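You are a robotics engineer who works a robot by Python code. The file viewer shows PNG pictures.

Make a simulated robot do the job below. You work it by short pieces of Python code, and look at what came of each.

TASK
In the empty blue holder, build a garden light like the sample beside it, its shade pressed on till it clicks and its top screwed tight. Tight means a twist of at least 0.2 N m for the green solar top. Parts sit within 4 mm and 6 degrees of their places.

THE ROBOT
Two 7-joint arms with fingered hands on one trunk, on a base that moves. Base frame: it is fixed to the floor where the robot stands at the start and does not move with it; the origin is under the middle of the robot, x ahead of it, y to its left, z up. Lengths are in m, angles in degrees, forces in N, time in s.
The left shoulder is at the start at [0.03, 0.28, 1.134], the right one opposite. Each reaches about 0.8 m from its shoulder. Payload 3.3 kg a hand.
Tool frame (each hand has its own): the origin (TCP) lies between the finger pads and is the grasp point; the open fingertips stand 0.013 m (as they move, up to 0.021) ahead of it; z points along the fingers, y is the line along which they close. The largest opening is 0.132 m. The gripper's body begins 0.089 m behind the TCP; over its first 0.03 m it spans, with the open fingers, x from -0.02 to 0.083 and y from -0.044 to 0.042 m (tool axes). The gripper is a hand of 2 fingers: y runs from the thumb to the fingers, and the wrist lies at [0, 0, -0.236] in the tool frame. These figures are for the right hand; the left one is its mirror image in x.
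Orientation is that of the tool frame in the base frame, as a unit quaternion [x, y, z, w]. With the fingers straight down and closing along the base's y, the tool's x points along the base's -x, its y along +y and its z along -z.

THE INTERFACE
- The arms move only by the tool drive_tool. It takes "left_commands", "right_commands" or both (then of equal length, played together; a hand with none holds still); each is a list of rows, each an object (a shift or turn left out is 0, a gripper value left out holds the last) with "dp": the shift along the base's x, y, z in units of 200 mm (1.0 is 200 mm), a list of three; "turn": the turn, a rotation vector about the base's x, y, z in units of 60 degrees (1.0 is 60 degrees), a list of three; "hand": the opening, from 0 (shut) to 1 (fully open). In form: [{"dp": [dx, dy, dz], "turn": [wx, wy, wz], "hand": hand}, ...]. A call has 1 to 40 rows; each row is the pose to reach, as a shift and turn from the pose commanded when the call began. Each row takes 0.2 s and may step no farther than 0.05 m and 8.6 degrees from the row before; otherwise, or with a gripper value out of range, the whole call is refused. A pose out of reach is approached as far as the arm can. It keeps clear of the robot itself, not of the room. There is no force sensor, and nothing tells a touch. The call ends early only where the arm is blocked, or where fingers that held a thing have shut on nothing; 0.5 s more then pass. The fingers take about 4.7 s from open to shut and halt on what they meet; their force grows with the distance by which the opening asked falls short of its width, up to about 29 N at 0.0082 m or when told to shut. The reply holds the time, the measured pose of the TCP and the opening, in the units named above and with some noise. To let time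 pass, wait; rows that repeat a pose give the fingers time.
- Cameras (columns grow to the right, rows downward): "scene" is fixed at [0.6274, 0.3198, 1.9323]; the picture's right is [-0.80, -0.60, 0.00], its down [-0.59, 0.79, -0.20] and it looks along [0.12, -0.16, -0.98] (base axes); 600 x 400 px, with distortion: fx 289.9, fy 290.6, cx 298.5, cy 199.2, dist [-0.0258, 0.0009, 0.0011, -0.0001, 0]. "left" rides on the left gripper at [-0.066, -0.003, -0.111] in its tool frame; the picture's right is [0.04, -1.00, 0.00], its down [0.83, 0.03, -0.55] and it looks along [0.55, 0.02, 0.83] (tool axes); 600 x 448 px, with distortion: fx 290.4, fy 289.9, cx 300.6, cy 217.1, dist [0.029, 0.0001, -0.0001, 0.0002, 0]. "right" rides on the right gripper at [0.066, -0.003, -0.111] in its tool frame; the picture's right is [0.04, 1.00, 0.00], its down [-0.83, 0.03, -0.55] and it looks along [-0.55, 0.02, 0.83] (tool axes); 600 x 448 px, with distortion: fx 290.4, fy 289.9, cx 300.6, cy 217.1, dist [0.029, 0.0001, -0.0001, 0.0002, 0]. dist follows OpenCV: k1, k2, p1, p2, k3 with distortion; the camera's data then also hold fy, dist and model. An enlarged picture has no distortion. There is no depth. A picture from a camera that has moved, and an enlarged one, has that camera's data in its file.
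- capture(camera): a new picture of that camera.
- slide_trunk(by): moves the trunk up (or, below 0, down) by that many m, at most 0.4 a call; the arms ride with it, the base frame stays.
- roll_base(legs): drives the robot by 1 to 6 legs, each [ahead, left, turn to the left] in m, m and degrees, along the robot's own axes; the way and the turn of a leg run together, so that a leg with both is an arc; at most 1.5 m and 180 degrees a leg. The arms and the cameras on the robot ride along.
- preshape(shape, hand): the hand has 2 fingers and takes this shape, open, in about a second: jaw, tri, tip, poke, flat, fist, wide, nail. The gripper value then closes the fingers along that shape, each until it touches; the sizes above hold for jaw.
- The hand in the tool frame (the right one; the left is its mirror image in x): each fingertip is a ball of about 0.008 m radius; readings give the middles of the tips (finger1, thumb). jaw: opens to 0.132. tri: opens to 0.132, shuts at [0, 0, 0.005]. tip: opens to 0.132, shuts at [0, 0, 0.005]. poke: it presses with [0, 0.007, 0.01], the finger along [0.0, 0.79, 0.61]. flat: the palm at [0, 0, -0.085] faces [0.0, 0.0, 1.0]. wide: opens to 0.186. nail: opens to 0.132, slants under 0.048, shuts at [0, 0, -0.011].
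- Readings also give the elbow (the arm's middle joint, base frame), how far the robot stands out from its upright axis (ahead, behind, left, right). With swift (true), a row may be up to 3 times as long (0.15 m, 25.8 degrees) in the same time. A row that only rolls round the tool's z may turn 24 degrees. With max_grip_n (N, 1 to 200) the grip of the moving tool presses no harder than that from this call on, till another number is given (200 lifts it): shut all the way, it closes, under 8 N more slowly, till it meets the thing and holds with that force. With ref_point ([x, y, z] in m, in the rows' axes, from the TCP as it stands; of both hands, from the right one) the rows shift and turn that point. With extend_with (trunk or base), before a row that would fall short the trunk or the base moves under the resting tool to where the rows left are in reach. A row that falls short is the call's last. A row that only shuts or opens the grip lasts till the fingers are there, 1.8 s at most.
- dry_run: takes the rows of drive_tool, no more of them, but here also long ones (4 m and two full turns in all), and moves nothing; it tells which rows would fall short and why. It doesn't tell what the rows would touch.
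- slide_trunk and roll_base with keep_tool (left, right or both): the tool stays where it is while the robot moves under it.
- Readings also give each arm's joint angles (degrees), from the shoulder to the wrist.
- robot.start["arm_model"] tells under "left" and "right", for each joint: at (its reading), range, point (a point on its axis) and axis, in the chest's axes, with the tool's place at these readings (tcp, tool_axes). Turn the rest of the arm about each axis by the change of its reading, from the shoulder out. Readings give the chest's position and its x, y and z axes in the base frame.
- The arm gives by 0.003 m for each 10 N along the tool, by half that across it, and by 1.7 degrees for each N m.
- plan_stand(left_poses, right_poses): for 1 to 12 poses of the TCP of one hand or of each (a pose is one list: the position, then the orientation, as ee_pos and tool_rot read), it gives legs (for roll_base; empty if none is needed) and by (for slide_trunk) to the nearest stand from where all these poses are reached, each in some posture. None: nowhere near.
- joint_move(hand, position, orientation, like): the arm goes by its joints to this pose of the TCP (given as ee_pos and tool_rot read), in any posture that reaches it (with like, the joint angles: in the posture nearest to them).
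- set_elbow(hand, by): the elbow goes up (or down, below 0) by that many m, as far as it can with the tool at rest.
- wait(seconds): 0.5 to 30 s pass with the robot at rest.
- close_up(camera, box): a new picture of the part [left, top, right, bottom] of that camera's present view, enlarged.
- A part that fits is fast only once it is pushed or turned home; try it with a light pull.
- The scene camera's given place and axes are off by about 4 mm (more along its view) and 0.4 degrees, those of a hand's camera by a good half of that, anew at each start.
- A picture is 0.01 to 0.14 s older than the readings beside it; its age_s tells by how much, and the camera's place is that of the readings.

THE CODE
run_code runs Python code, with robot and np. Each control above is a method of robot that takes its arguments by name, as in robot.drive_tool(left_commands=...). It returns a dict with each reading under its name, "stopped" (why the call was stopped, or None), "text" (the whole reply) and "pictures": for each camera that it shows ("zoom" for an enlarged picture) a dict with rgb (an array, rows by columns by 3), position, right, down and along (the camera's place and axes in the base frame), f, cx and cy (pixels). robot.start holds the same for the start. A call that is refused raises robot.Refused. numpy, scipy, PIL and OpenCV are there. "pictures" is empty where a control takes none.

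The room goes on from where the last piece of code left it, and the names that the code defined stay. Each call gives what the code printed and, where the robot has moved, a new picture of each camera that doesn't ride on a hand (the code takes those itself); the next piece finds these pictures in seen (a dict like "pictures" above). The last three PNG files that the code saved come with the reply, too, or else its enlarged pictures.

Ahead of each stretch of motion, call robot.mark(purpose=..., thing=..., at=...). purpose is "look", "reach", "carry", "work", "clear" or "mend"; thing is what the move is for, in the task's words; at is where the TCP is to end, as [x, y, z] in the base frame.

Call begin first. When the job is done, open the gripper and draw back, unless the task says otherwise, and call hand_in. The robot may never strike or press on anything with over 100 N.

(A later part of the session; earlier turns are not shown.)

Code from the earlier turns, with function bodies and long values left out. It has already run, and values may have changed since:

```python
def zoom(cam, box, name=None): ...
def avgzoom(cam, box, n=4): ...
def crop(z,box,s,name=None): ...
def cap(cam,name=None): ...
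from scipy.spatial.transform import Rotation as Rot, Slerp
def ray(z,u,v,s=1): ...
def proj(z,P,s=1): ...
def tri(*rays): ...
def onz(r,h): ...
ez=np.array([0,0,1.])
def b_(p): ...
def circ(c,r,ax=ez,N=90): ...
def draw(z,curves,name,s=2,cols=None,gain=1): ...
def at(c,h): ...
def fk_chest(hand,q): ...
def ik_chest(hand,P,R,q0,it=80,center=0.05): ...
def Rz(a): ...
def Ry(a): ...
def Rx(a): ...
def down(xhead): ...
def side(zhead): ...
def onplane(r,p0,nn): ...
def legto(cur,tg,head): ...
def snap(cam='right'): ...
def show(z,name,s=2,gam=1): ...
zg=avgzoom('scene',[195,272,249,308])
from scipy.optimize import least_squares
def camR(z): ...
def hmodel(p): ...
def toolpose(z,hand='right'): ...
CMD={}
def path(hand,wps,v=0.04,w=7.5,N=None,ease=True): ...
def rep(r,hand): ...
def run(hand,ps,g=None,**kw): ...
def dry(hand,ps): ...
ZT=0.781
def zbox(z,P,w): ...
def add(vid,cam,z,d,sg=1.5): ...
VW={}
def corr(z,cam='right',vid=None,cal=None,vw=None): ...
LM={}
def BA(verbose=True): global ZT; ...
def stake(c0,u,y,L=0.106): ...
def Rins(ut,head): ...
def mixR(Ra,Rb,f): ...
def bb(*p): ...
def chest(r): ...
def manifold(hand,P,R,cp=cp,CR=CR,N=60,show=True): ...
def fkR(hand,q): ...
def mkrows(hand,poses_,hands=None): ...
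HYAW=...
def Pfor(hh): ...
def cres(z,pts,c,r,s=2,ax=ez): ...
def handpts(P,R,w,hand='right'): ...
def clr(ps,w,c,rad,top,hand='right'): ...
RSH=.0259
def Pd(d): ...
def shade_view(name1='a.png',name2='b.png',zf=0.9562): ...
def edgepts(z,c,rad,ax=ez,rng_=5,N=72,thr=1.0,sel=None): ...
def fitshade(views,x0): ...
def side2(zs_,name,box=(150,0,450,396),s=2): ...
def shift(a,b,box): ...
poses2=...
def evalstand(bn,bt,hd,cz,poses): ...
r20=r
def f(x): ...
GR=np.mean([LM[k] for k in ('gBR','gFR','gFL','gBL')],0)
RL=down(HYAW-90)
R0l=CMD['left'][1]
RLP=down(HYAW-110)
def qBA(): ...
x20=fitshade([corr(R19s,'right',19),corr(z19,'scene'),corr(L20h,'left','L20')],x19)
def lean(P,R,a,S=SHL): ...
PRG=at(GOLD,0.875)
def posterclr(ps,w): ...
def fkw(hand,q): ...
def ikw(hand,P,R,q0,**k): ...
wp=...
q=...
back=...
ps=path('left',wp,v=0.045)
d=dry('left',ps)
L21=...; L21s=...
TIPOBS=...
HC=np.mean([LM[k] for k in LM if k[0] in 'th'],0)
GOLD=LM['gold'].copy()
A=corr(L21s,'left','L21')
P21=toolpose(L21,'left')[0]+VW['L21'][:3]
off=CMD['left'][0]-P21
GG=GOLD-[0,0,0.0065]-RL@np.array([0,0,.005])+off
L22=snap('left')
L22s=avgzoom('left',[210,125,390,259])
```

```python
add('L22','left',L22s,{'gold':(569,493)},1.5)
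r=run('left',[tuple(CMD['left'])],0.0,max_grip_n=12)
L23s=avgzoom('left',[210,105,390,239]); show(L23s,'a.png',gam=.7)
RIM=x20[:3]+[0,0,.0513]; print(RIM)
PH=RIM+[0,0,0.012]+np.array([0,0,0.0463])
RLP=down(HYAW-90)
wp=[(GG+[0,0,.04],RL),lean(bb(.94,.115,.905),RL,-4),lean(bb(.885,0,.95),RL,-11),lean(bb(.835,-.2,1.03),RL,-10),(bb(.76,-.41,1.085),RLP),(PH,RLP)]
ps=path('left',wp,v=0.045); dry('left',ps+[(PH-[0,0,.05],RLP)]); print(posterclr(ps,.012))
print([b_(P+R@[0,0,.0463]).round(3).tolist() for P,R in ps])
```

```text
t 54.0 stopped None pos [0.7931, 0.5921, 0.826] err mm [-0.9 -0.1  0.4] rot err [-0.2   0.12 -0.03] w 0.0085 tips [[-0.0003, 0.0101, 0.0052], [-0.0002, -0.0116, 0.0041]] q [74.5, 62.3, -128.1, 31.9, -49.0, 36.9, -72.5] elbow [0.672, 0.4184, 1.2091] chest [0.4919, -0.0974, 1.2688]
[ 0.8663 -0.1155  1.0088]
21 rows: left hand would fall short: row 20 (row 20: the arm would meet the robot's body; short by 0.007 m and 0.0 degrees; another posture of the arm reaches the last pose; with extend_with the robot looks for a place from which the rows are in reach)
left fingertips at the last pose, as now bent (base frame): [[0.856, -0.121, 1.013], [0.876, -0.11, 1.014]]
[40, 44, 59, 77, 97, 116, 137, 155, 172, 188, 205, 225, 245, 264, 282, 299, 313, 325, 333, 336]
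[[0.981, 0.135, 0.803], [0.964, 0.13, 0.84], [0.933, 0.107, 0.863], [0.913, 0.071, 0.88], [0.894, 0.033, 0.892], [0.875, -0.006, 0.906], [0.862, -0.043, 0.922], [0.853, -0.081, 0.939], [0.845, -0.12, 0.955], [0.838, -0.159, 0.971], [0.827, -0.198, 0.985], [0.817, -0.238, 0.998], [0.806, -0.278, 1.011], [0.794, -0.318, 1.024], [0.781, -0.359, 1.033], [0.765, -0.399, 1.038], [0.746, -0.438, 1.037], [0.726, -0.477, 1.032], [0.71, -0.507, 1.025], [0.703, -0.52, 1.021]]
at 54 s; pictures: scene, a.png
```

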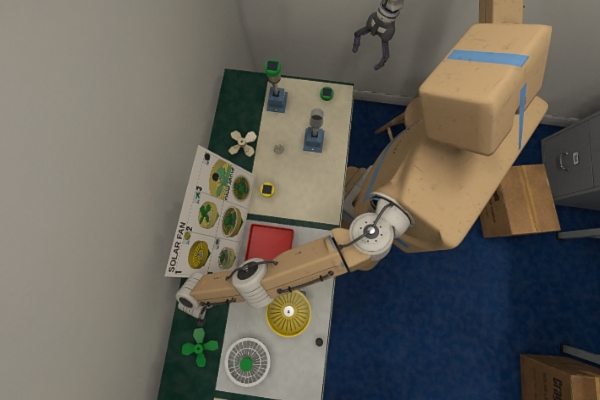

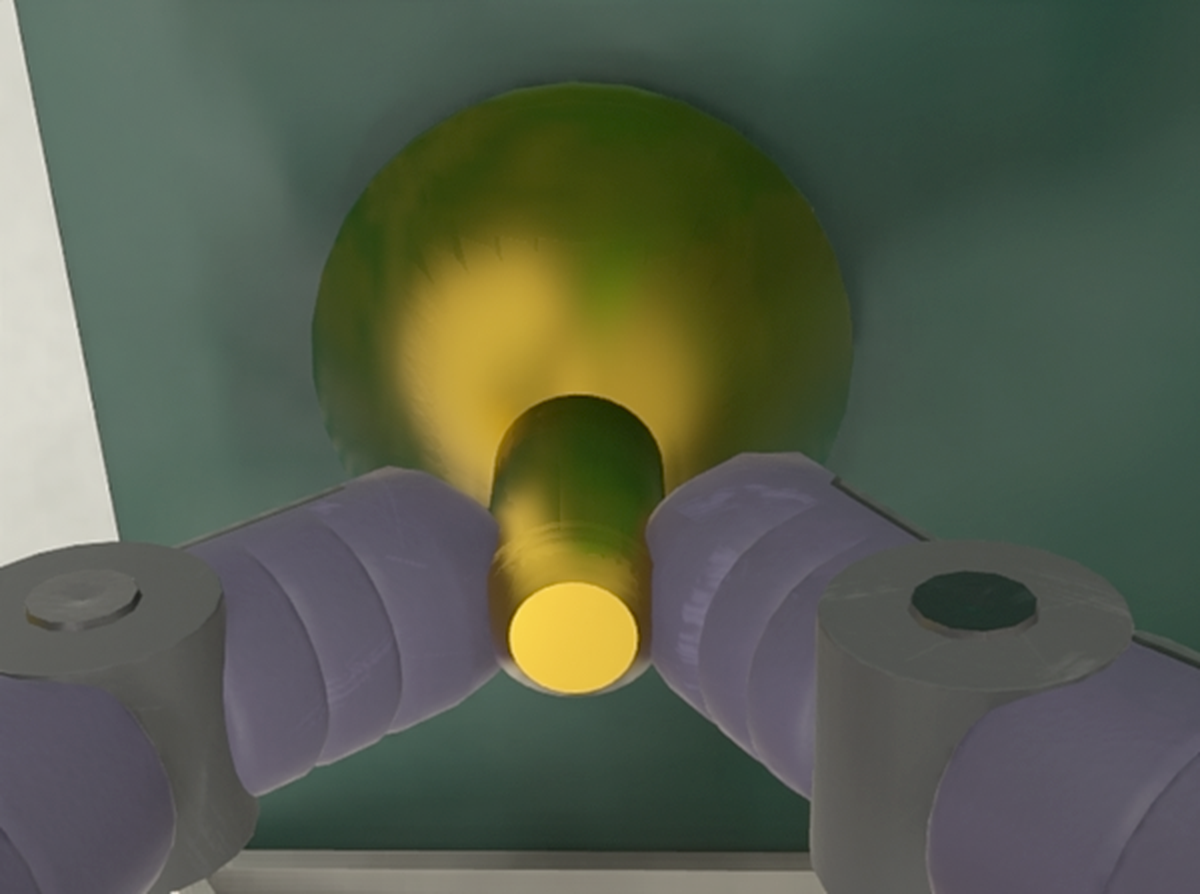

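```python
for yaw in (-110,-125,-145,-70):
  for w5 in (bb(.76,-.41,1.08),bb(.78,-.43,1.07)):
    RLP=down(HYAW+yaw)
    wp=[(GG+[0,0,.04],RL),lean(bb(.94,.115,.905),RL,-4),lean(bb(.885,0,.95),RL,-11),lean(bb(.835,-.2,1.02),mixR(RL,RLP,.5),-10),(w5,RLP),(PH,RLP)]
    ps=path('left',wp,v=0.045); print(yaw); dry('left',ps+[(PH+bb(-.003,-.003,-.004),RLP),(PH-[0,0,.025],RLP),(PH-[0,0,.05],RLP)])
```

```text
-110
23 rows: left hand would fall short: row 20, 21 (row 20: the arm would meet the robot's body; short by 0.007 m and 0.0 degrees; another posture of the arm reaches the last pose; with extend_with the robot looks for a place from which the rows are in reach)
left fingertips at the last pose, as now bent (base frame): [[0.855, -0.117, 1.013], [0.877, -0.114, 1.014]]
-110
23 rows: left hand would fall short: row 20, 21 (row 20: the arm would meet the robot's body; short by 0.006 m and 0.0 degrees; another posture of the arm reaches the last pose; with extend_with the robot looks for a place from which the rows are in reach)
left fingertips at the last pose, as now bent (base frame): [[0.855, -0.117, 1.013], [0.877, -0.114, 1.014]]
-125
23 rows: left hand would fall short: row 20, 21 (row 20: the arm would meet the robot's body; short by 0.007 m and 0.0 degrees; another posture of the arm reaches the last pose; with extend_with the robot looks for a place from which the rows are in reach)
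left fingertips at the last pose, as now bent (base frame): [[0.855, -0.114, 1.013], [0.877, -0.117, 1.014]]
-125
23 rows: left hand would fall short: row 20, 21 (row 20: the arm would meet the robot's body; short by 0.007 m and 0.0 degrees; another posture of the arm reaches the last pose; with extend_with the robot looks for a place from which the rows are in reach)
left fingertips at the last pose, as now bent (base frame): [[0.855, -0.114, 1.013], [0.877, -0.117, 1.014]]
-145
23 rows: left hand would fall short: row 20, 21 (row 20: the arm would meet the robot's body; short by 0.007 m and 0.0 degrees; another posture of the arm reaches the last pose; with extend_with the robot looks for a place from which the rows are in reach)
left fingertips at the last pose, as now bent (base frame): [[0.856, -0.111, 1.013], [0.876, -0.121, 1.014]]
-145
23 rows: left hand would fall short: row 20, 21 (row 20: the arm would meet the robot's body; short by 0.007 m and 0.0 degrees; another posture of the arm reaches the last pose; with extend_with the robot looks for a place from which the rows are in reach)
left fingertips at the last pose, as now bent (base frame): [[0.856, -0.111, 1.013], [0.876, -0.121, 1.014]]
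-70
23 rows: left hand would fall short: row 20, 21 (row 20: the arm would meet the robot's body; short by 0.007 m and 0.0 degrees; another posture of the arm reaches the last pose; with extend_with the robot looks for a place from which the rows are in reach)
left fingertips at the last pose, as now bent (base frame): [[0.858, -0.124, 1.013], [0.873, -0.107, 1.014]]
-70
23 rows: left hand would fall short: row 20, 21 (row 20: the arm would meet the robot's body; short by 0.006 m and 0.0 degrees; another posture of the arm reaches the last pose; with extend_with the robot looks for a place from which the rows are in reach)
left fingertips at the last pose, as now bent (base frame): [[0.858, -0.124, 1.013], [0.873, -0.107, 1.014]]
at 54 s; pictures: scene
```

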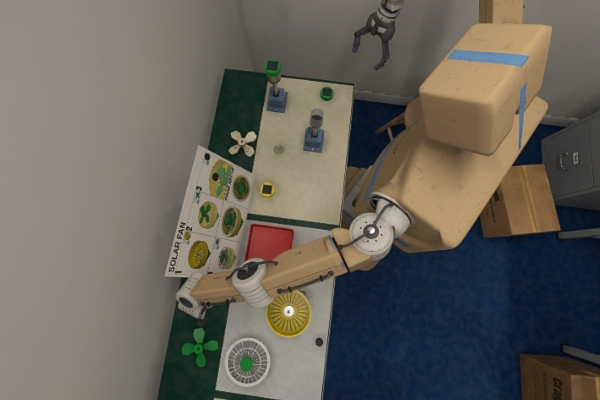

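```python
poses2['green']=('right',at(b_(GR),.797),down(-90))
for cz in (1.268,1.29,1.305,1.32): print(cz,evalstand(0.3788,-0.3231,-31.1,cz,poses2))
RLP=down(HYAW-90)
for dz in (0.03,0.04):
    wp=[lean(bb(.94,.115,.905-dz),RL,-4),lean(bb(.885,0,.95-dz),RL,-11),lean(bb(.835,-.2,1.02-dz),RL,-10),(bb(.77,-.42,1.075-dz),RLP),(PH-[0,0,dz],RLP)]
    ps=path('left',wp,v=0.045); dry('left',ps+[(PH+bb(-.005,-.005,-dz),RLP),(PH-[0,0,.025+dz],RLP),(PH-[0,0,.05+dz],RLP)])
```

```text
1.268 ([21, 7, 8, 17, 8], np.float64(0.136))
1.29 ([18, 8, 8, 19, 8], np.float64(0.136))
1.305 ([16, 8, 7, 22, 8], np.float64(0.136))
1.32 ([11, 8, 7, 19, 8], np.float64(0.136))
22 rows: left hand would fall short: row 20 (row 20: the arm would meet the robot's body; short by 0.007 m and 0.0 degrees; another posture of the arm reaches the last pose; with extend_with the robot looks for a place from which the rows are in reach)
left fingertips at the last pose, as now bent (base frame): [[0.856, -0.121, 0.983], [0.876, -0.11, 0.984]]
22 rows: every row is in reach
left fingertips at the last pose, as now bent (base frame): [[0.856, -0.121, 0.973], [0.876, -0.11, 0.974]]
at 54 s; pictures: scene
```

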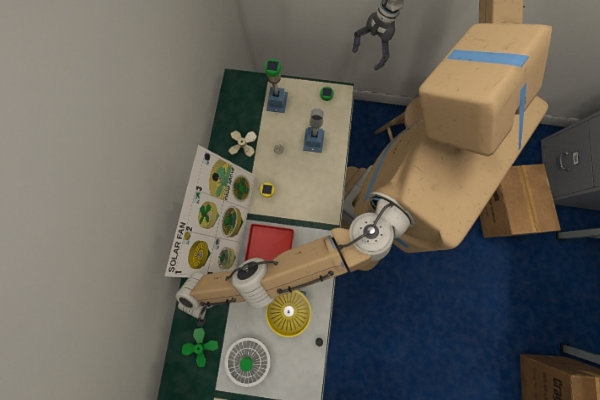

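```python
robot.mark(purpose="carry",thing="the gold reflector, into the shade",at=(PH-[0,0,.046]).tolist())
r=robot.slide_trunk(by=0.045); print(r['stopped'],r['left_ee_pos'],r['right_ee_pos'],r['left_gripper_width'],r['chest position'])
for h_ in ('left','right'): CMD[h_][0]=CMD[h_][0]+[0,0,0.045]; rep(r,h_)
cp,CR=chest(r)
wp=[lean(bb(.94,.115,.915),RL,-4),lean(bb(.885,0,.965),RL,-9),lean(bb(.835,-.2,1.03),RL,-8),(bb(.77,-.42,1.078),RLP),(PH,RLP)]
ps=path('left',wp,v=0.045); d=dry('left',ps+[(PH+bb(-.005,-.005,0),RLP),(PH-[0,0,.05],RLP)]); print(posterclr(ps,.012))
if 'every row is in reach' in d['text'] and r['left_gripper_width']>0.005 and not r['stopped']:
    r=run('left',ps)
    L24=snap('left'); show(L24,'a.png'); print(toolpose(L24,'left')[0])
    R24=snap('right'); show(R24,'b.png')
    L24s=avgzoom('left',[210,105,390,239]); show(L24s,'c.png')
```

```text
None [0.7926, 0.5924, 0.8705] [0.8356, -0.3465, 1.1298] 0.0086 [0.4921, -0.0978, 1.3145]
t 55.2 stopped None pos [0.7926, 0.5924, 0.8705] err mm [-1.4  0.2 -0.1] rot err [-0.2   0.12 -0.03] w 0.0086 tips [[-0.0003, 0.0101, 0.0052], [-0.0002, -0.0116, 0.0041]] q [72.2, 61.2, -125.2, 28.7, -51.1, 37.3, -75.0] elbow [0.6726, 0.4218, 1.2491] chest [0.4921, -0.0978, 1.3145]
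t 55.2 stopped None pos [0.8356, -0.3465, 1.1298] err mm [ 1.3  2.2 -0.1] rot err [-0.17  0.07 -0.03] w 0.0769 tips [[0.0, 0.0463, 0.0046], [-0.0001, -0.0469, 0.004]] q [109.9, 47.5, -89.3, 114.8, -83.3, 22.3, -12.9] elbow [0.6923, -0.5834, 1.3866] chest [0.4921, -0.0978, 1.3145]
21 rows: every row is in reach
left fingertips at the last pose, as now bent (base frame): [[0.856, -0.121, 1.013], [0.876, -0.11, 1.014]]
[45, 64, 83, 104, 125, 145, 162, 178, 192, 207, 224, 239, 254, 269, 285, 301, 317, 330, 336]
t 60.0 stopped None pos [0.8651, -0.1165, 1.0678] err mm [-1.2 -1.   0.7] rot err [ 0.1  -0.06  0.07] w 0.0086 tips [[-0.0003, 0.0101, 0.0052], [-0.0002, -0.0116, 0.0041]] q [113.6, -14.0, -111.0, 73.9, -70.2, 28.7, 30.0] elbow [0.7722, 0.0757, 1.4144] chest [0.4922, -0.1022, 1.3132]
[ 0.8647 -0.1163  1.069 ]
at 60 s; pictures: scene, a.png, b.png, c.png
```

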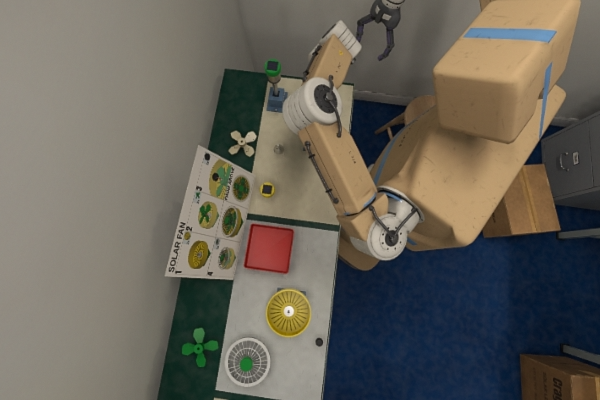

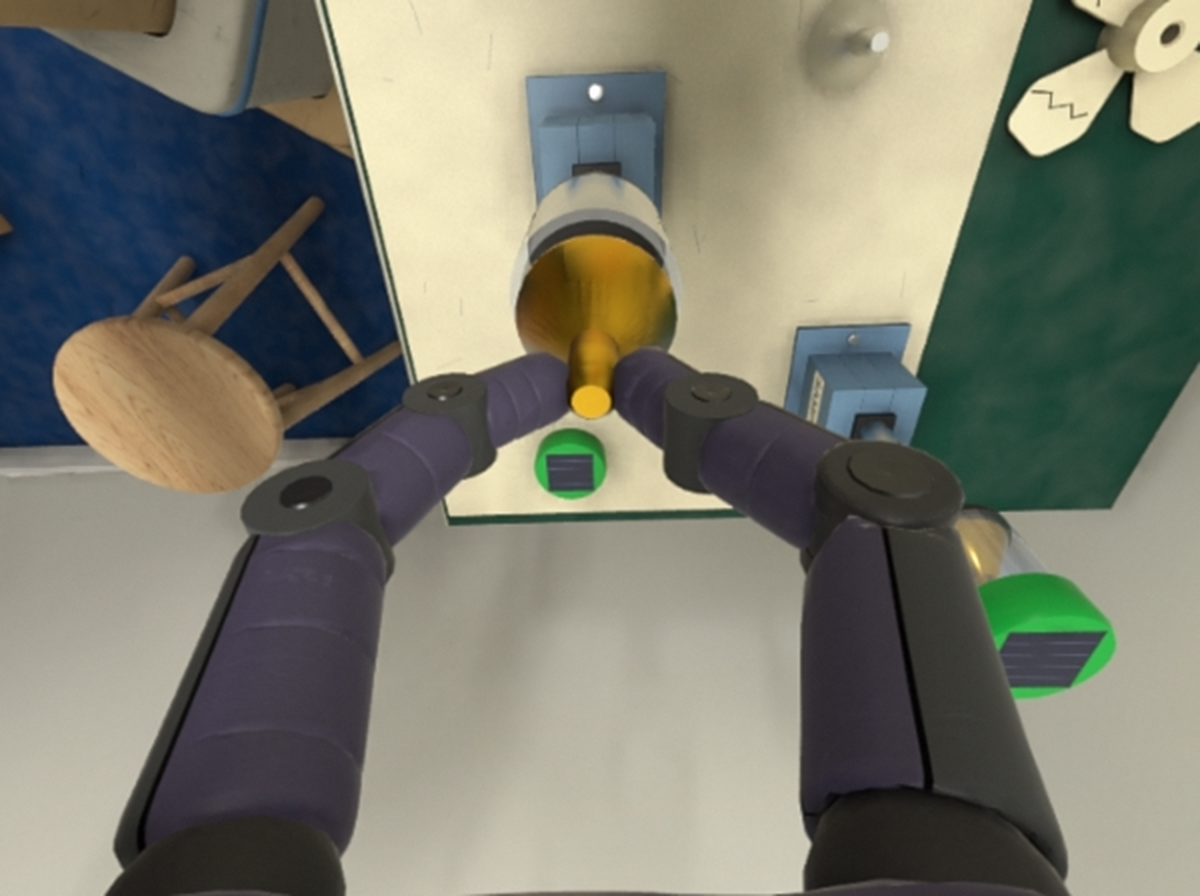

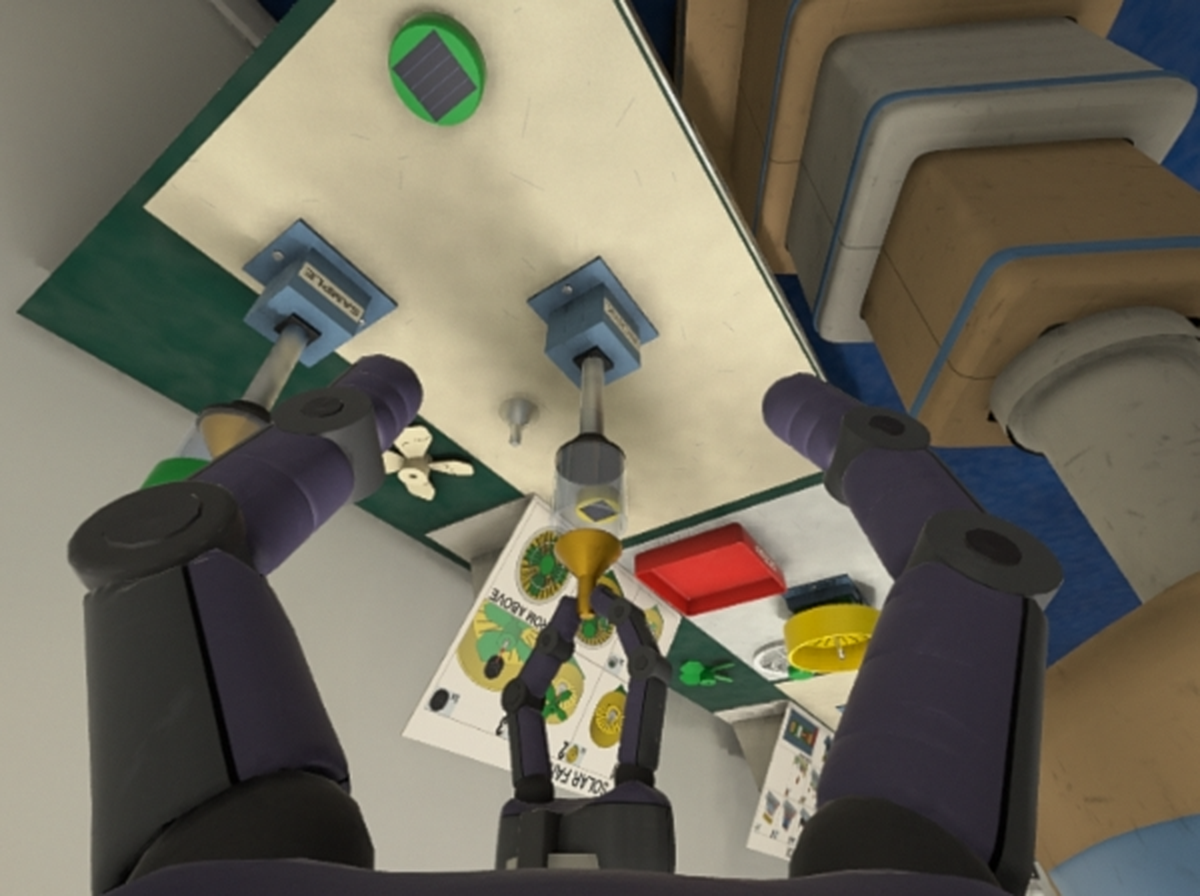

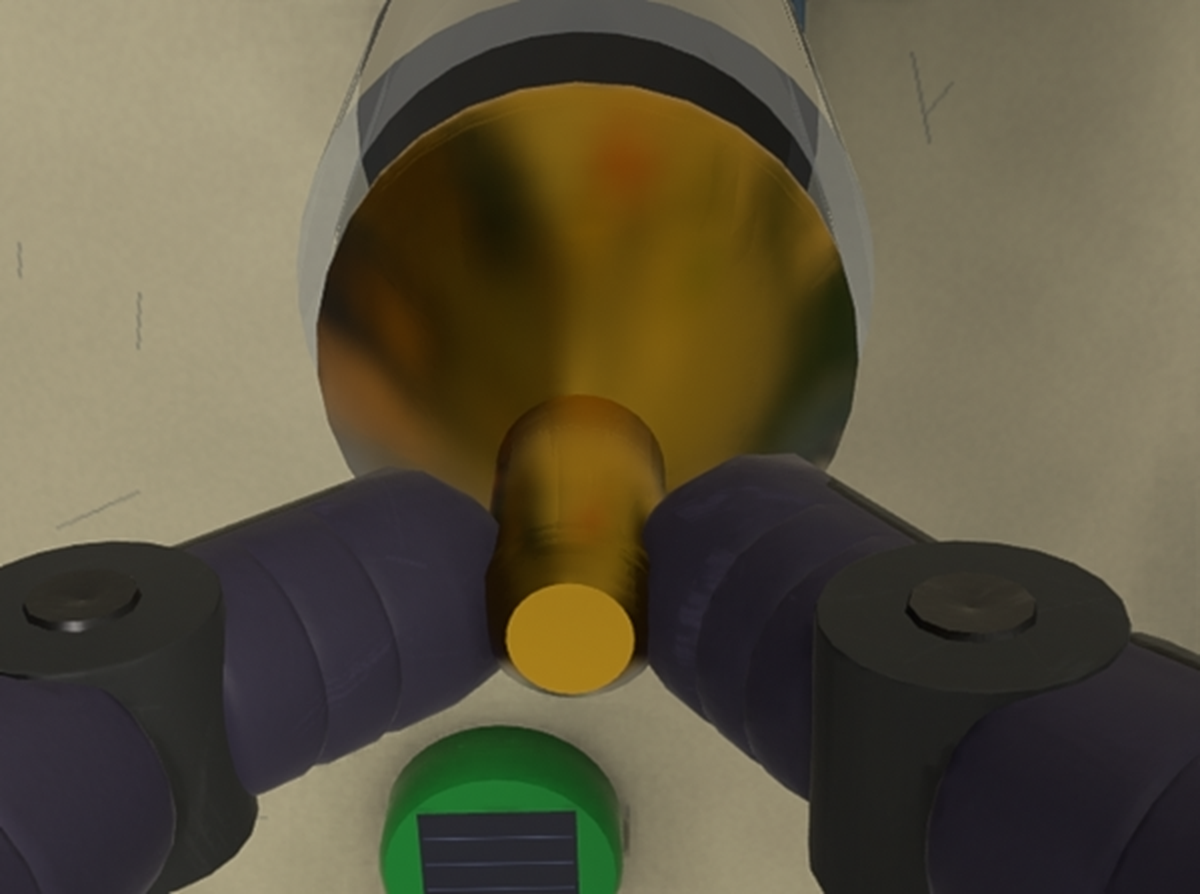

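```python
R24s=avgzoom('right',[225,212,365,316]); show(R24s,'a.png')
L24t=avgzoom('left',[200,30,420,194]); show(L24t,'b.png')
R24h=avgzoom('right',[215,118,385,245]); show(R24h,'c.png')
```

```text
at 60 s; pictures: a.png, b.png, c.png
```

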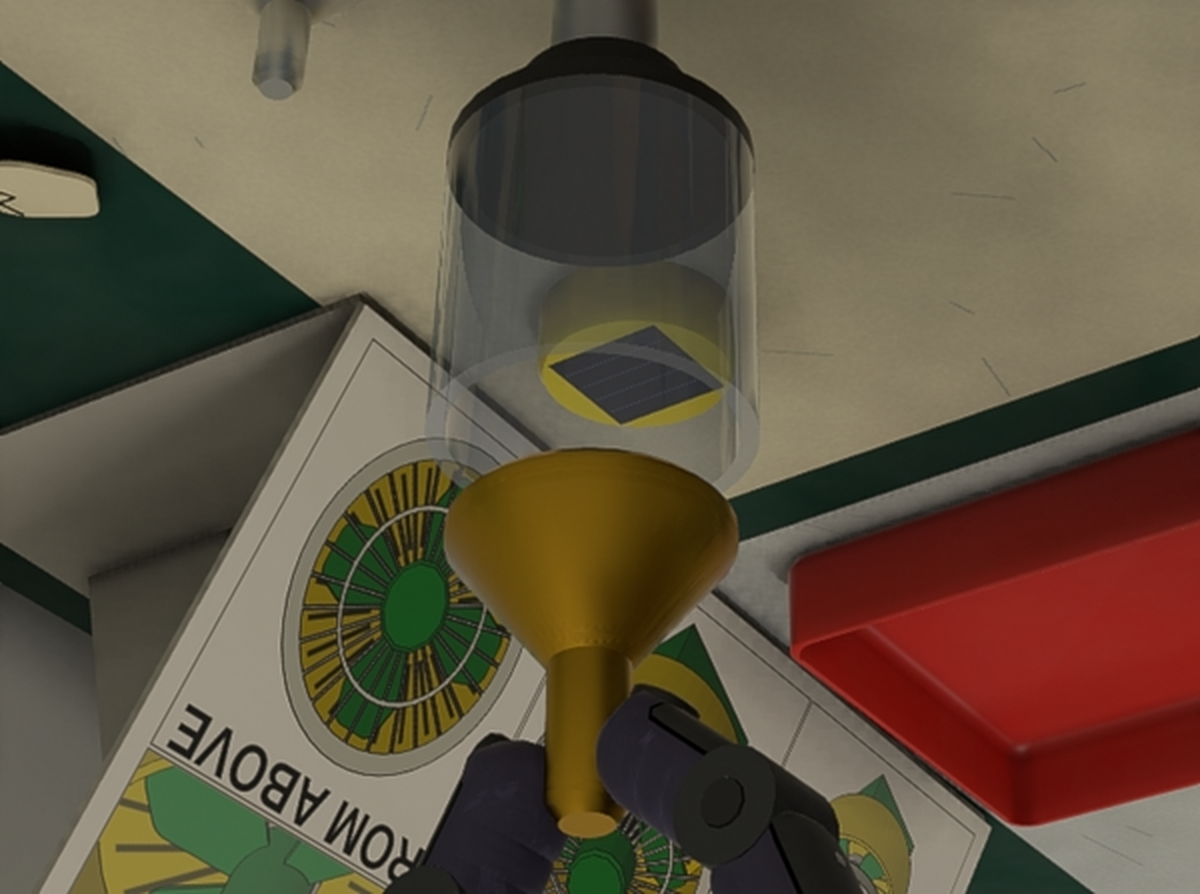

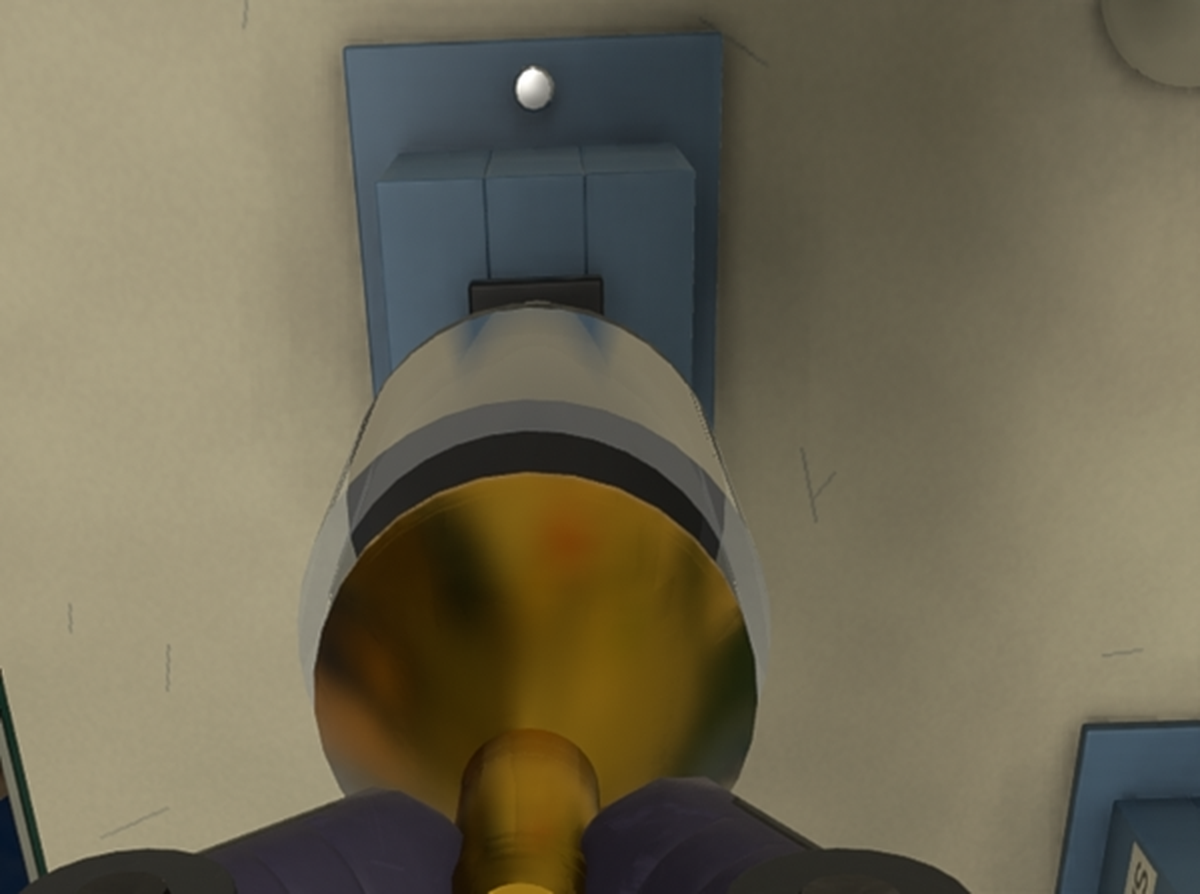

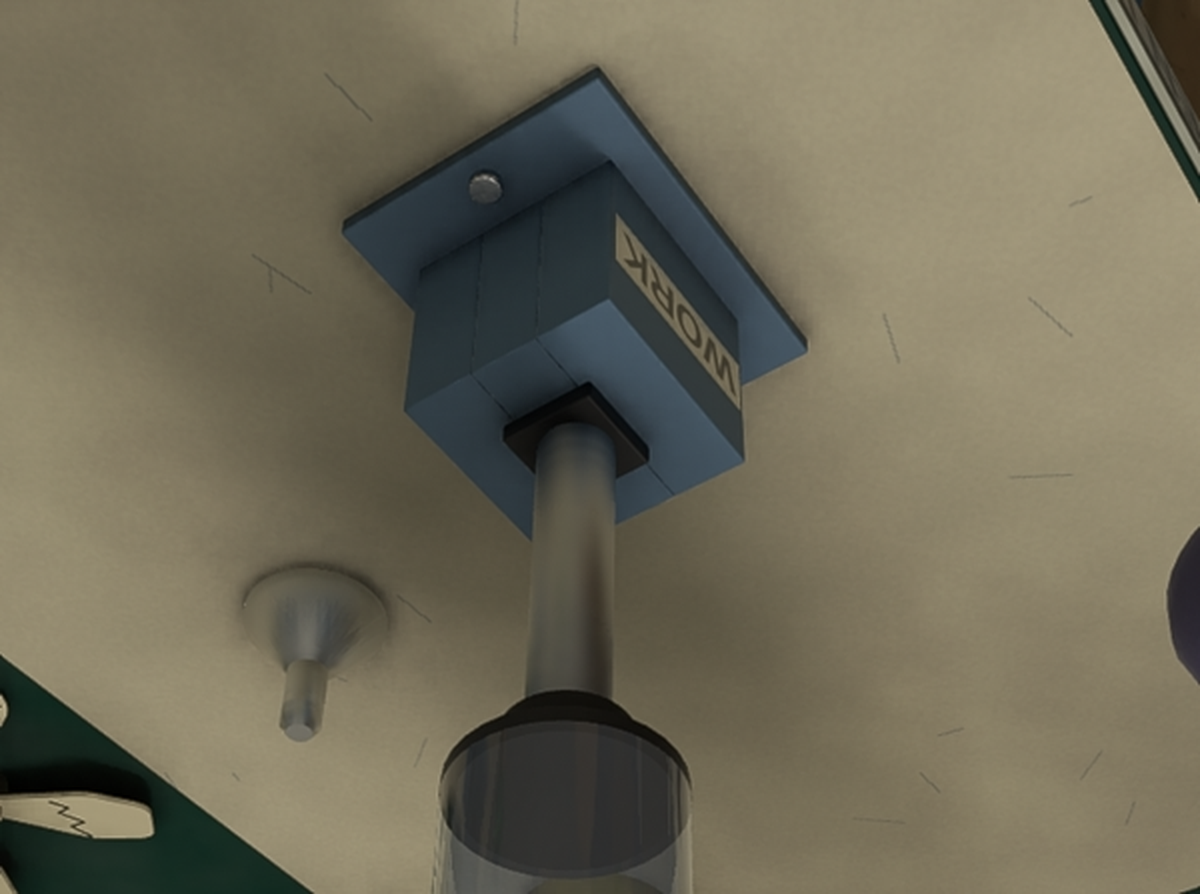

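```python
add(24,'right',R24h,{'tBR':(403,409),'tFR':(609,298),'tFL':(746,461),'sH1':(883,313),'sH2':(900,363),'sI1':(1028,297),'sI2':(1073,337),'sJ1':(252,254),'sJ2':(311,294),'refl':(300,732)},1.5)
add(24,'right',R24s,{'q24':(587,824),'refl':(276,89)},1.5)
add('L24','left',L24t,{'tFL':(377,182),'tBL':(695,170),'bolt':(534,89),'sG1':(700,19),'sG2':(769,66),'sJ2':(801,447),'sJ1':(816,522)},1.5)
add('L24','left',L24s,{'q24':(570,639),'gFL':(417,815),'gBL':(577,811)},1.5)
add('L24','left',L24,{'refl':(879,41)},1.5)
qBA(); HC=np.mean([LM[k] for k in LM if k[0] in 'th'],0)
AL=corr(L24t,'left','L24'); ALs=corr(L24s,'left','L24'); AR=corr(R24s,'right',24)
def f(x):
    rim=x[:3]
    return np.r_[cres(AL,[(535,399),(299,625),(770,615),(349,486),(724,495)],rim,RSH),cres(AL,[(535,431),(358,553),(718,560)],rim,x[3]),cres(AR,[(426,420),(761,430),(595,342)],rim,RSH),cres(AR,[(447,165),(755,168),(603,73),(603,267)],rim-[0,0,.0513],RSH)]*1e3
s=least_squares(f,np.r_[RIM,.023]); print('rim',s.x,s.fun.round(1)); RIM=s.x[:3]
top=LM['q24']; print('top-rim',b_(top-RIM)*1e3)
def f(x):
    ax=np.array([x[0],x[1],1]); ax/=np.linalg.norm(ax); c=top-ax*x[3]
    return np.r_[cres(ALs,[(317,345),(859,355),(587,82),(369,190),(808,192),(352,470),(828,468)],c,x[2],2,ax),cres(AR,[(444,528),(739,535)],c,x[2],2,ax),cres(AR,[(595,448)],c-ax*.0005,x[2],2,ax)*.5]*1e3
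s=least_squares(f,[0,0,.0225,.046]); print(s.x,s.fun.round(1)); ax=np.array([s.x[0],s.x[1],1]); bc=top-ax*s.x[3]
print('base-rim',b_(bc-RIM)*1e3,'tilt',np.degrees(b_(ax)[:2]))
P24=toolpose(L24,'left')[0]+VW['L24'][:3]; print(P24,CMD['left'][0],top-P24)
```

```text
cost 54.15639487217882 627 ZT 0.7810715236702142 +- 0.0005442270664934121
right [ 1.6 -1.  -0.5] [ 0.01  0.15 -0.25] sd [0.3 0.4 0.7] [0.06 0.05 0.06]
left [1.5 2.5 3.6] [ 0.21  0.31 -0.16] sd [0.4 0.6 0.8] [0.11 0.1  0.09]
scene [3.  0.4 1.4] [0.37 0.01 0.16] sd [2.3 1.8 1.4] [0.09 0.11 0.06]
L22 [-0.7 -0.  -0.1] [ 0.    0.01 -0.01]
L24 [ 0.2 -0.1 -0.4] [ 0.04  0.02 -0.01]
[('tip', 'right', array([-1.3, -1.3])), ('tip', 'right', array([ 3.8, -2. ])), ('tip', 'left', array([-6.8, -0.8])), ('tip', 'left', array([4.1, 2.3]))]
rim [ 0.866  -0.1156  1.0086  0.0219] [-0.2  0.  -0.  -0.1 -0.3  0.7 -0.5 -0.2  0.   0.1 -0.8  0.   0.1  0.6 -0.3]
top-rim [-0.7863  0.314  63.0364]
[-0.0172 -0.0105  0.0224  0.0458] [-0.   0.   0.1 -0.2  0.1  0.2  0.2 -0.4 -0.1  0.1]
base-rim [ 0.1384  0.3538 17.2104] tilt [-1.1561 -0.0498]
[ 0.8649 -0.1164  1.0685] [ 0.8663 -0.1155  1.0671] [0.0002 0.0007 0.0031]
at 60 s; pictures: none, as the robot has not moved
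```

```python
dR=Rot.from_rotvec(np.cross(ax/np.linalg.norm(ax),ez)).as_matrix()
RLn=dR@CMD['left'][1]; off=CMD['left'][0]-P24
base=at(RIM,bc[2])+dR@(P24-bc)+off
def PL(hh): return at(base,RIM[2]+hh+off[2])
print(base-CMD['left'][0])
robot.mark(purpose="carry",thing="the gold reflector, into the shade",at=PL(.0125).tolist())
r=run('left',[(PL(hh),RLn) for hh in (.054,.048,.044,.040,.037)])
R25s=avgzoom('right',[225,212,365,316]); show(R25s,'a.png')
L25s=avgzoom('left',[210,105,390,239]); show(L25s,'b.png'); print(toolpose(L25s,'left')[0])
```

```text
[0.0008 0.0001 0.    ]
t 61.5 stopped None pos [0.8663, -0.1151, 1.0461] err mm [-0.8  0.4  1.9] rot err [ 0.14 -0.19  0.07] w 0.0086 tips [[-0.0003, 0.0101, 0.0052], [-0.0002, -0.0116, 0.0041]] q [110.3, -14.1, -112.6, 72.8, -68.5, 27.1, 29.3] elbow [0.7765, 0.0741, 1.3978] chest [0.4923, -0.1024, 1.3132]
[ 0.8644 -0.1141  1.046 ]
at 61 s; pictures: scene, a.png, b.png
```

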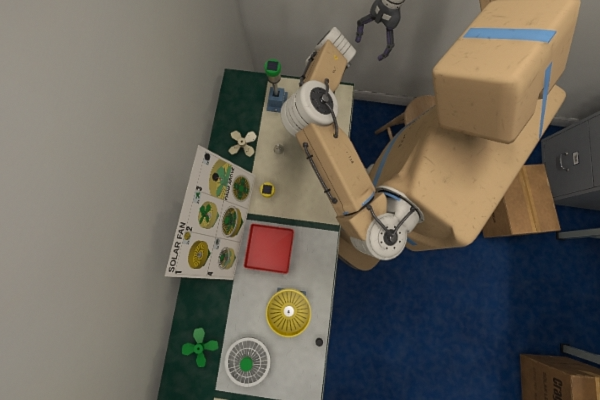

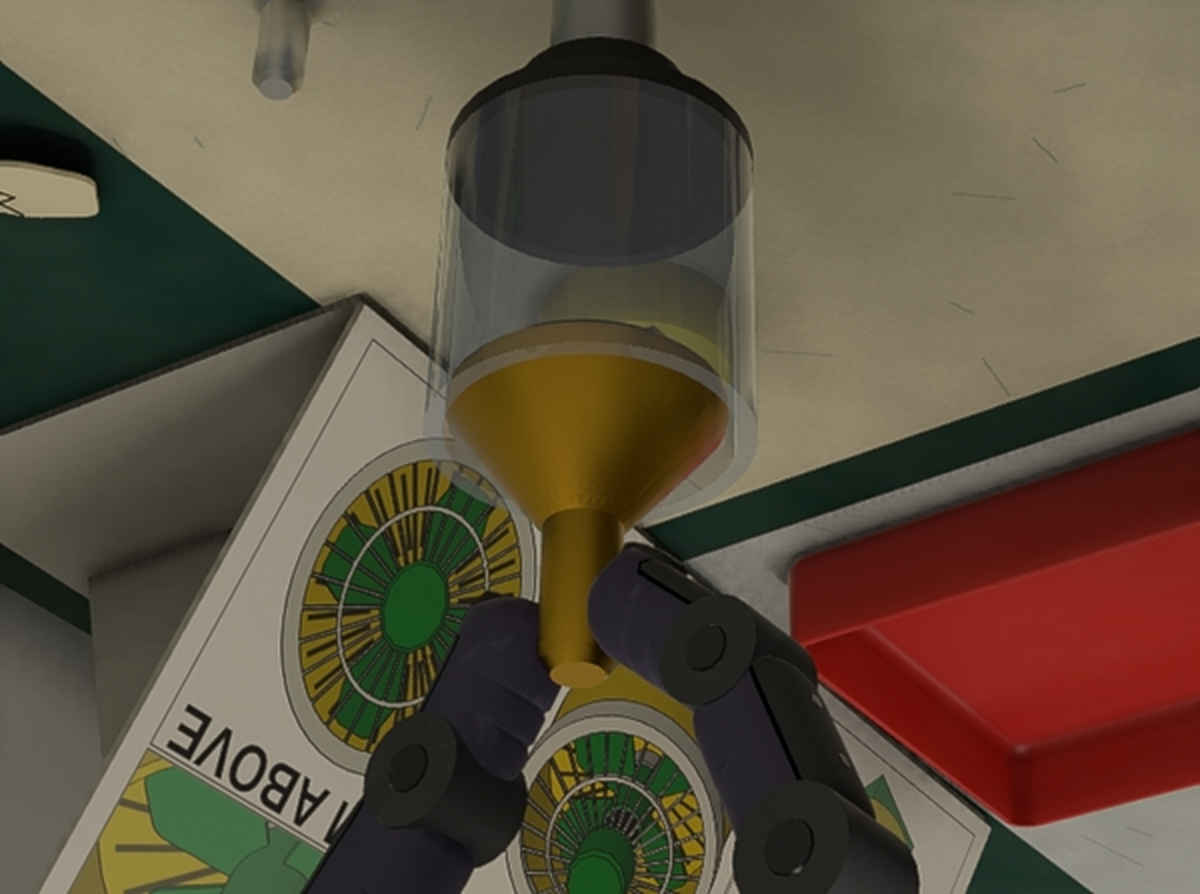

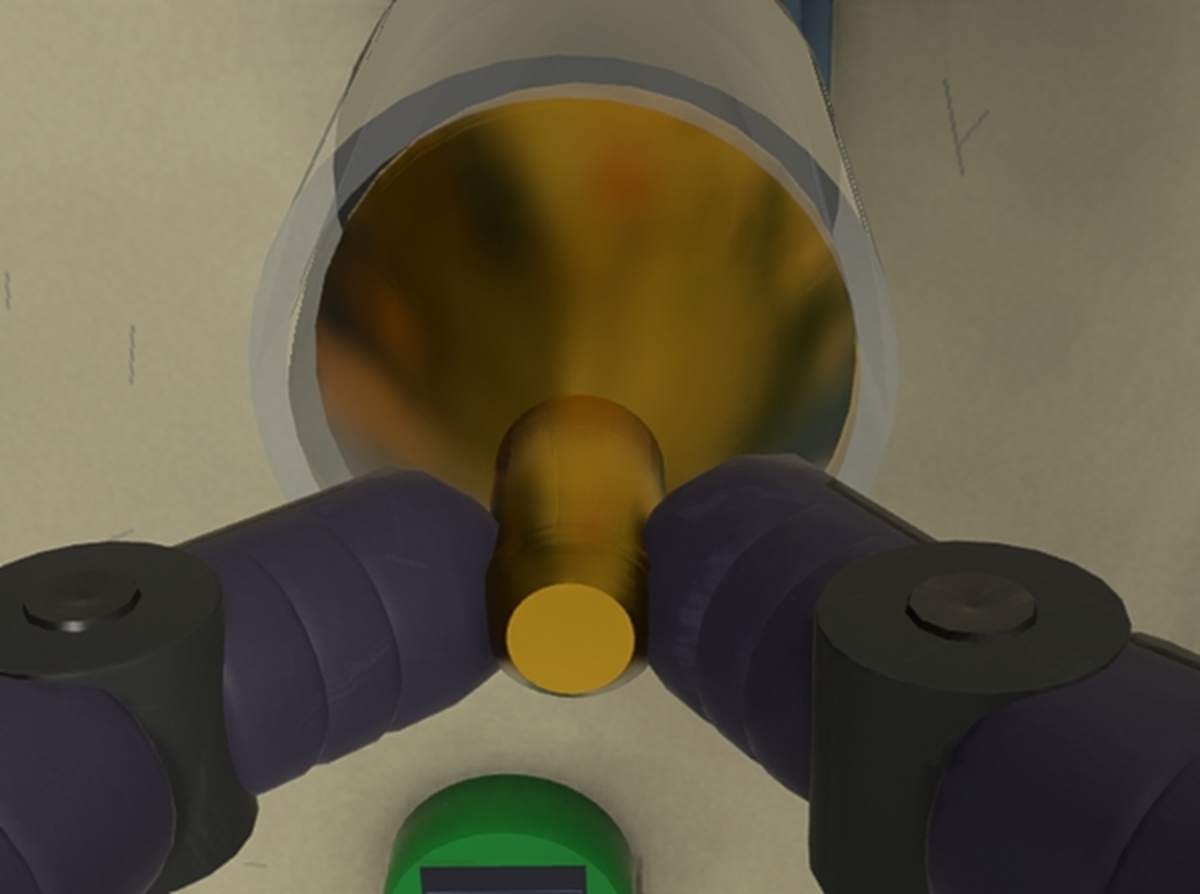

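```python
base=base+bb(-.0006,-.0002,0)
r=run('left',[(PL(hh),RLn) for hh in (.031,.023,.016,.012)])
R26s=avgzoom('right',[225,212,365,316]); show(R26s,'a.png')
L26s=avgzoom('left',[190,105,410,269]); show(L26s,'b.png'); print(toolpose(L26s,'left')[0])
```

```text
t 62.6 stopped None pos [0.8663, -0.1156, 1.0198] err mm [-0.4  0.3  0.6] rot err [0.26 0.01 0.07] w 0.0086 tips [[-0.0003, 0.0101, 0.0052], [-0.0002, -0.0116, 0.0041]] q [106.9, -14.7, -114.1, 72.1, -66.9, 24.5, 29.5] elbow [0.7824, 0.0734, 1.3784] chest [0.4923, -0.1024, 1.3132]
[ 0.8655 -0.1156  1.0214]
at 63 s; pictures: scene, a.png, b.png
```

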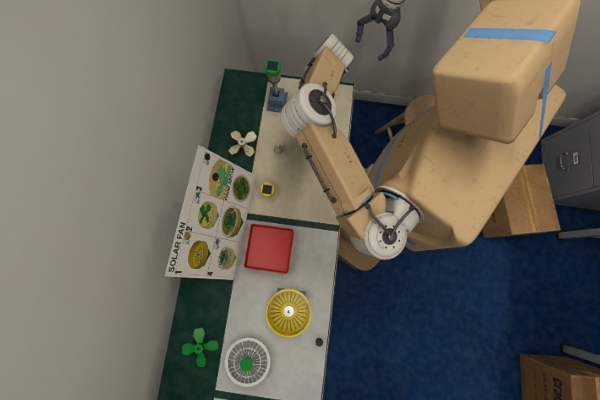

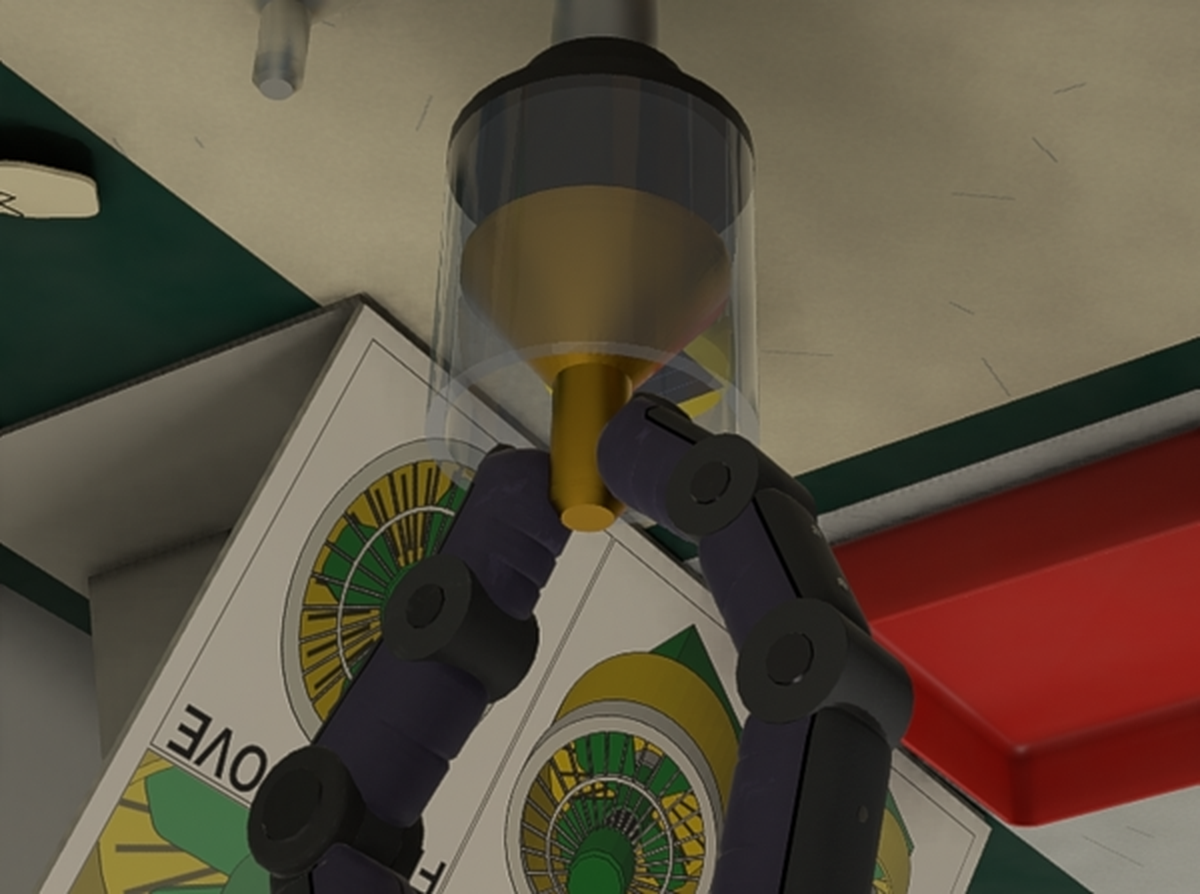

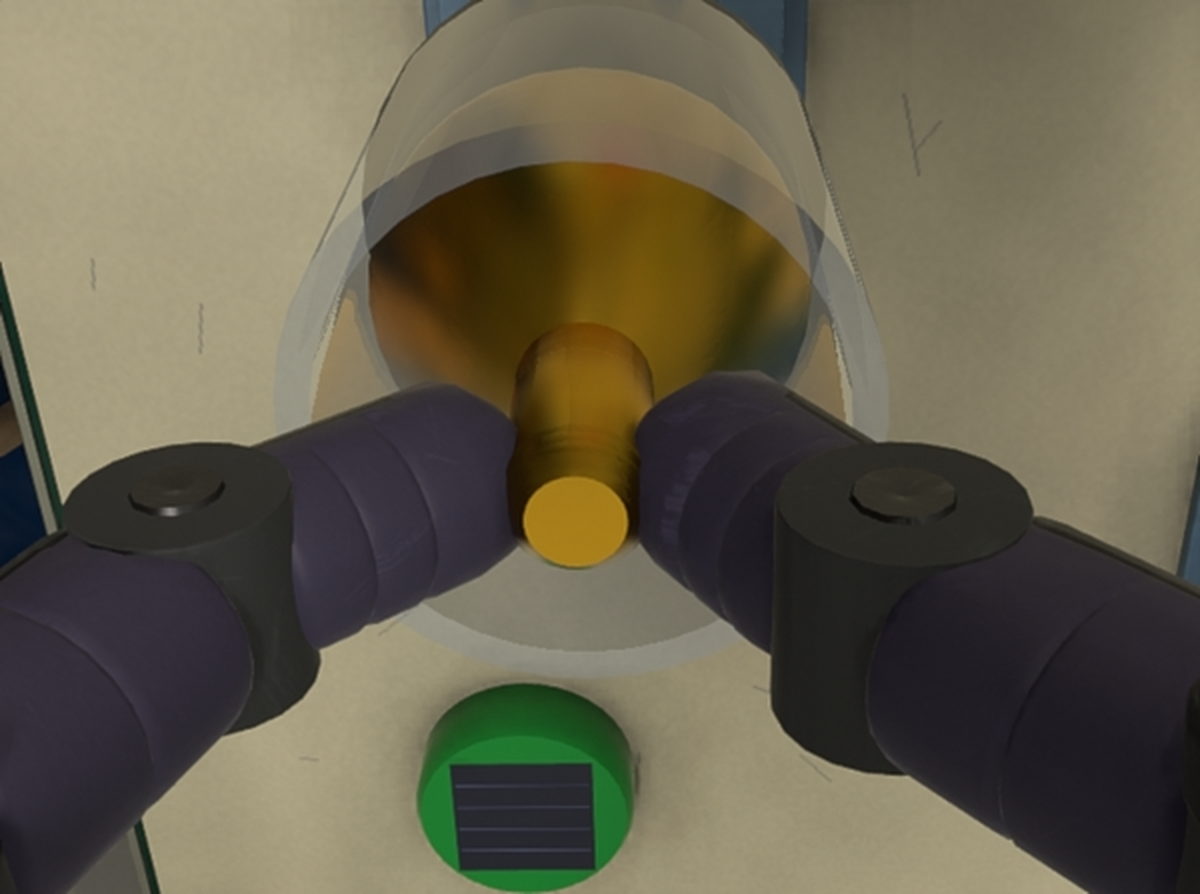

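```python
robot.mark(purpose="clear",thing="the gold reflector in the shade",at=CMD['left'][0].tolist())
r=run('left',[tuple(CMD['left'])],0.125)
R27s=avgzoom('right',[225,212,365,316]); show(R27s,'a.png')
L27s=avgzoom('left',[190,105,410,269]); show(L27s,'b.png')
cp,CR=chest(r); print(r['right_joint angles'])
GR=np.mean([LM[k] for k in ('gBR','gFR','gFL','gBL')],0); print(GR,GR[2]-ZT)
for P in (at(GR,.87),at(GR,.7975),at(RIM,1.05),at(RIM,1.02)):
    print(ikw('right',P,down(HYAW-90),[110,17,-110,90,-60,18,0])[:3])
```

```text
t 63.8 stopped None pos [0.8664, -0.1156, 1.0201] err mm [-0.3  0.3  0.9] rot err [ 0.1  -0.03  0.07] w 0.0162 tips [[-0.0003, 0.0161, 0.0043], [0.0002, -0.0157, 0.0038]] q [106.9, -14.6, -114.1, 72.2, -66.9, 24.4, 29.5] elbow [0.7845, 0.0746, 1.3815] chest [0.4923, -0.1024, 1.3132]
[110.3, 47.4, -89.5, 115.1, -83.1, 22.4, -12.4]
[ 0.9467 -0.3234  0.8024] 0.021357780989831543
(array([  78.8675,    9.0013, -106.9241,   48.288 ,  -68.5918,    3.5637,  -79.4436]), np.float64(5.643011163930358e-16), np.float64(15.408189493180501))
(array([  69.5681,   -3.1405, -124.3215,   23.5358,  -56.0763,   19.0479,  -82.1203]), np.float64(1.088892661451206e-08), np.float64(19.85947441373741))
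(array([ 112.0112,  -15.0782, -114.8527,   72.888 ,  -66.4658,   28.8178,  -31.7648]), np.float64(3.152108081587625e-16), np.float64(7.92184663381631))
(array([ 106.6651,  -15.2524, -114.575 ,   71.3514,  -67.2458,   23.9998,  -33.1164]), np.float64(1.8075694350230392e-16), np.float64(7.747584253677051))
at 64 s; pictures: scene, a.png, b.png
```

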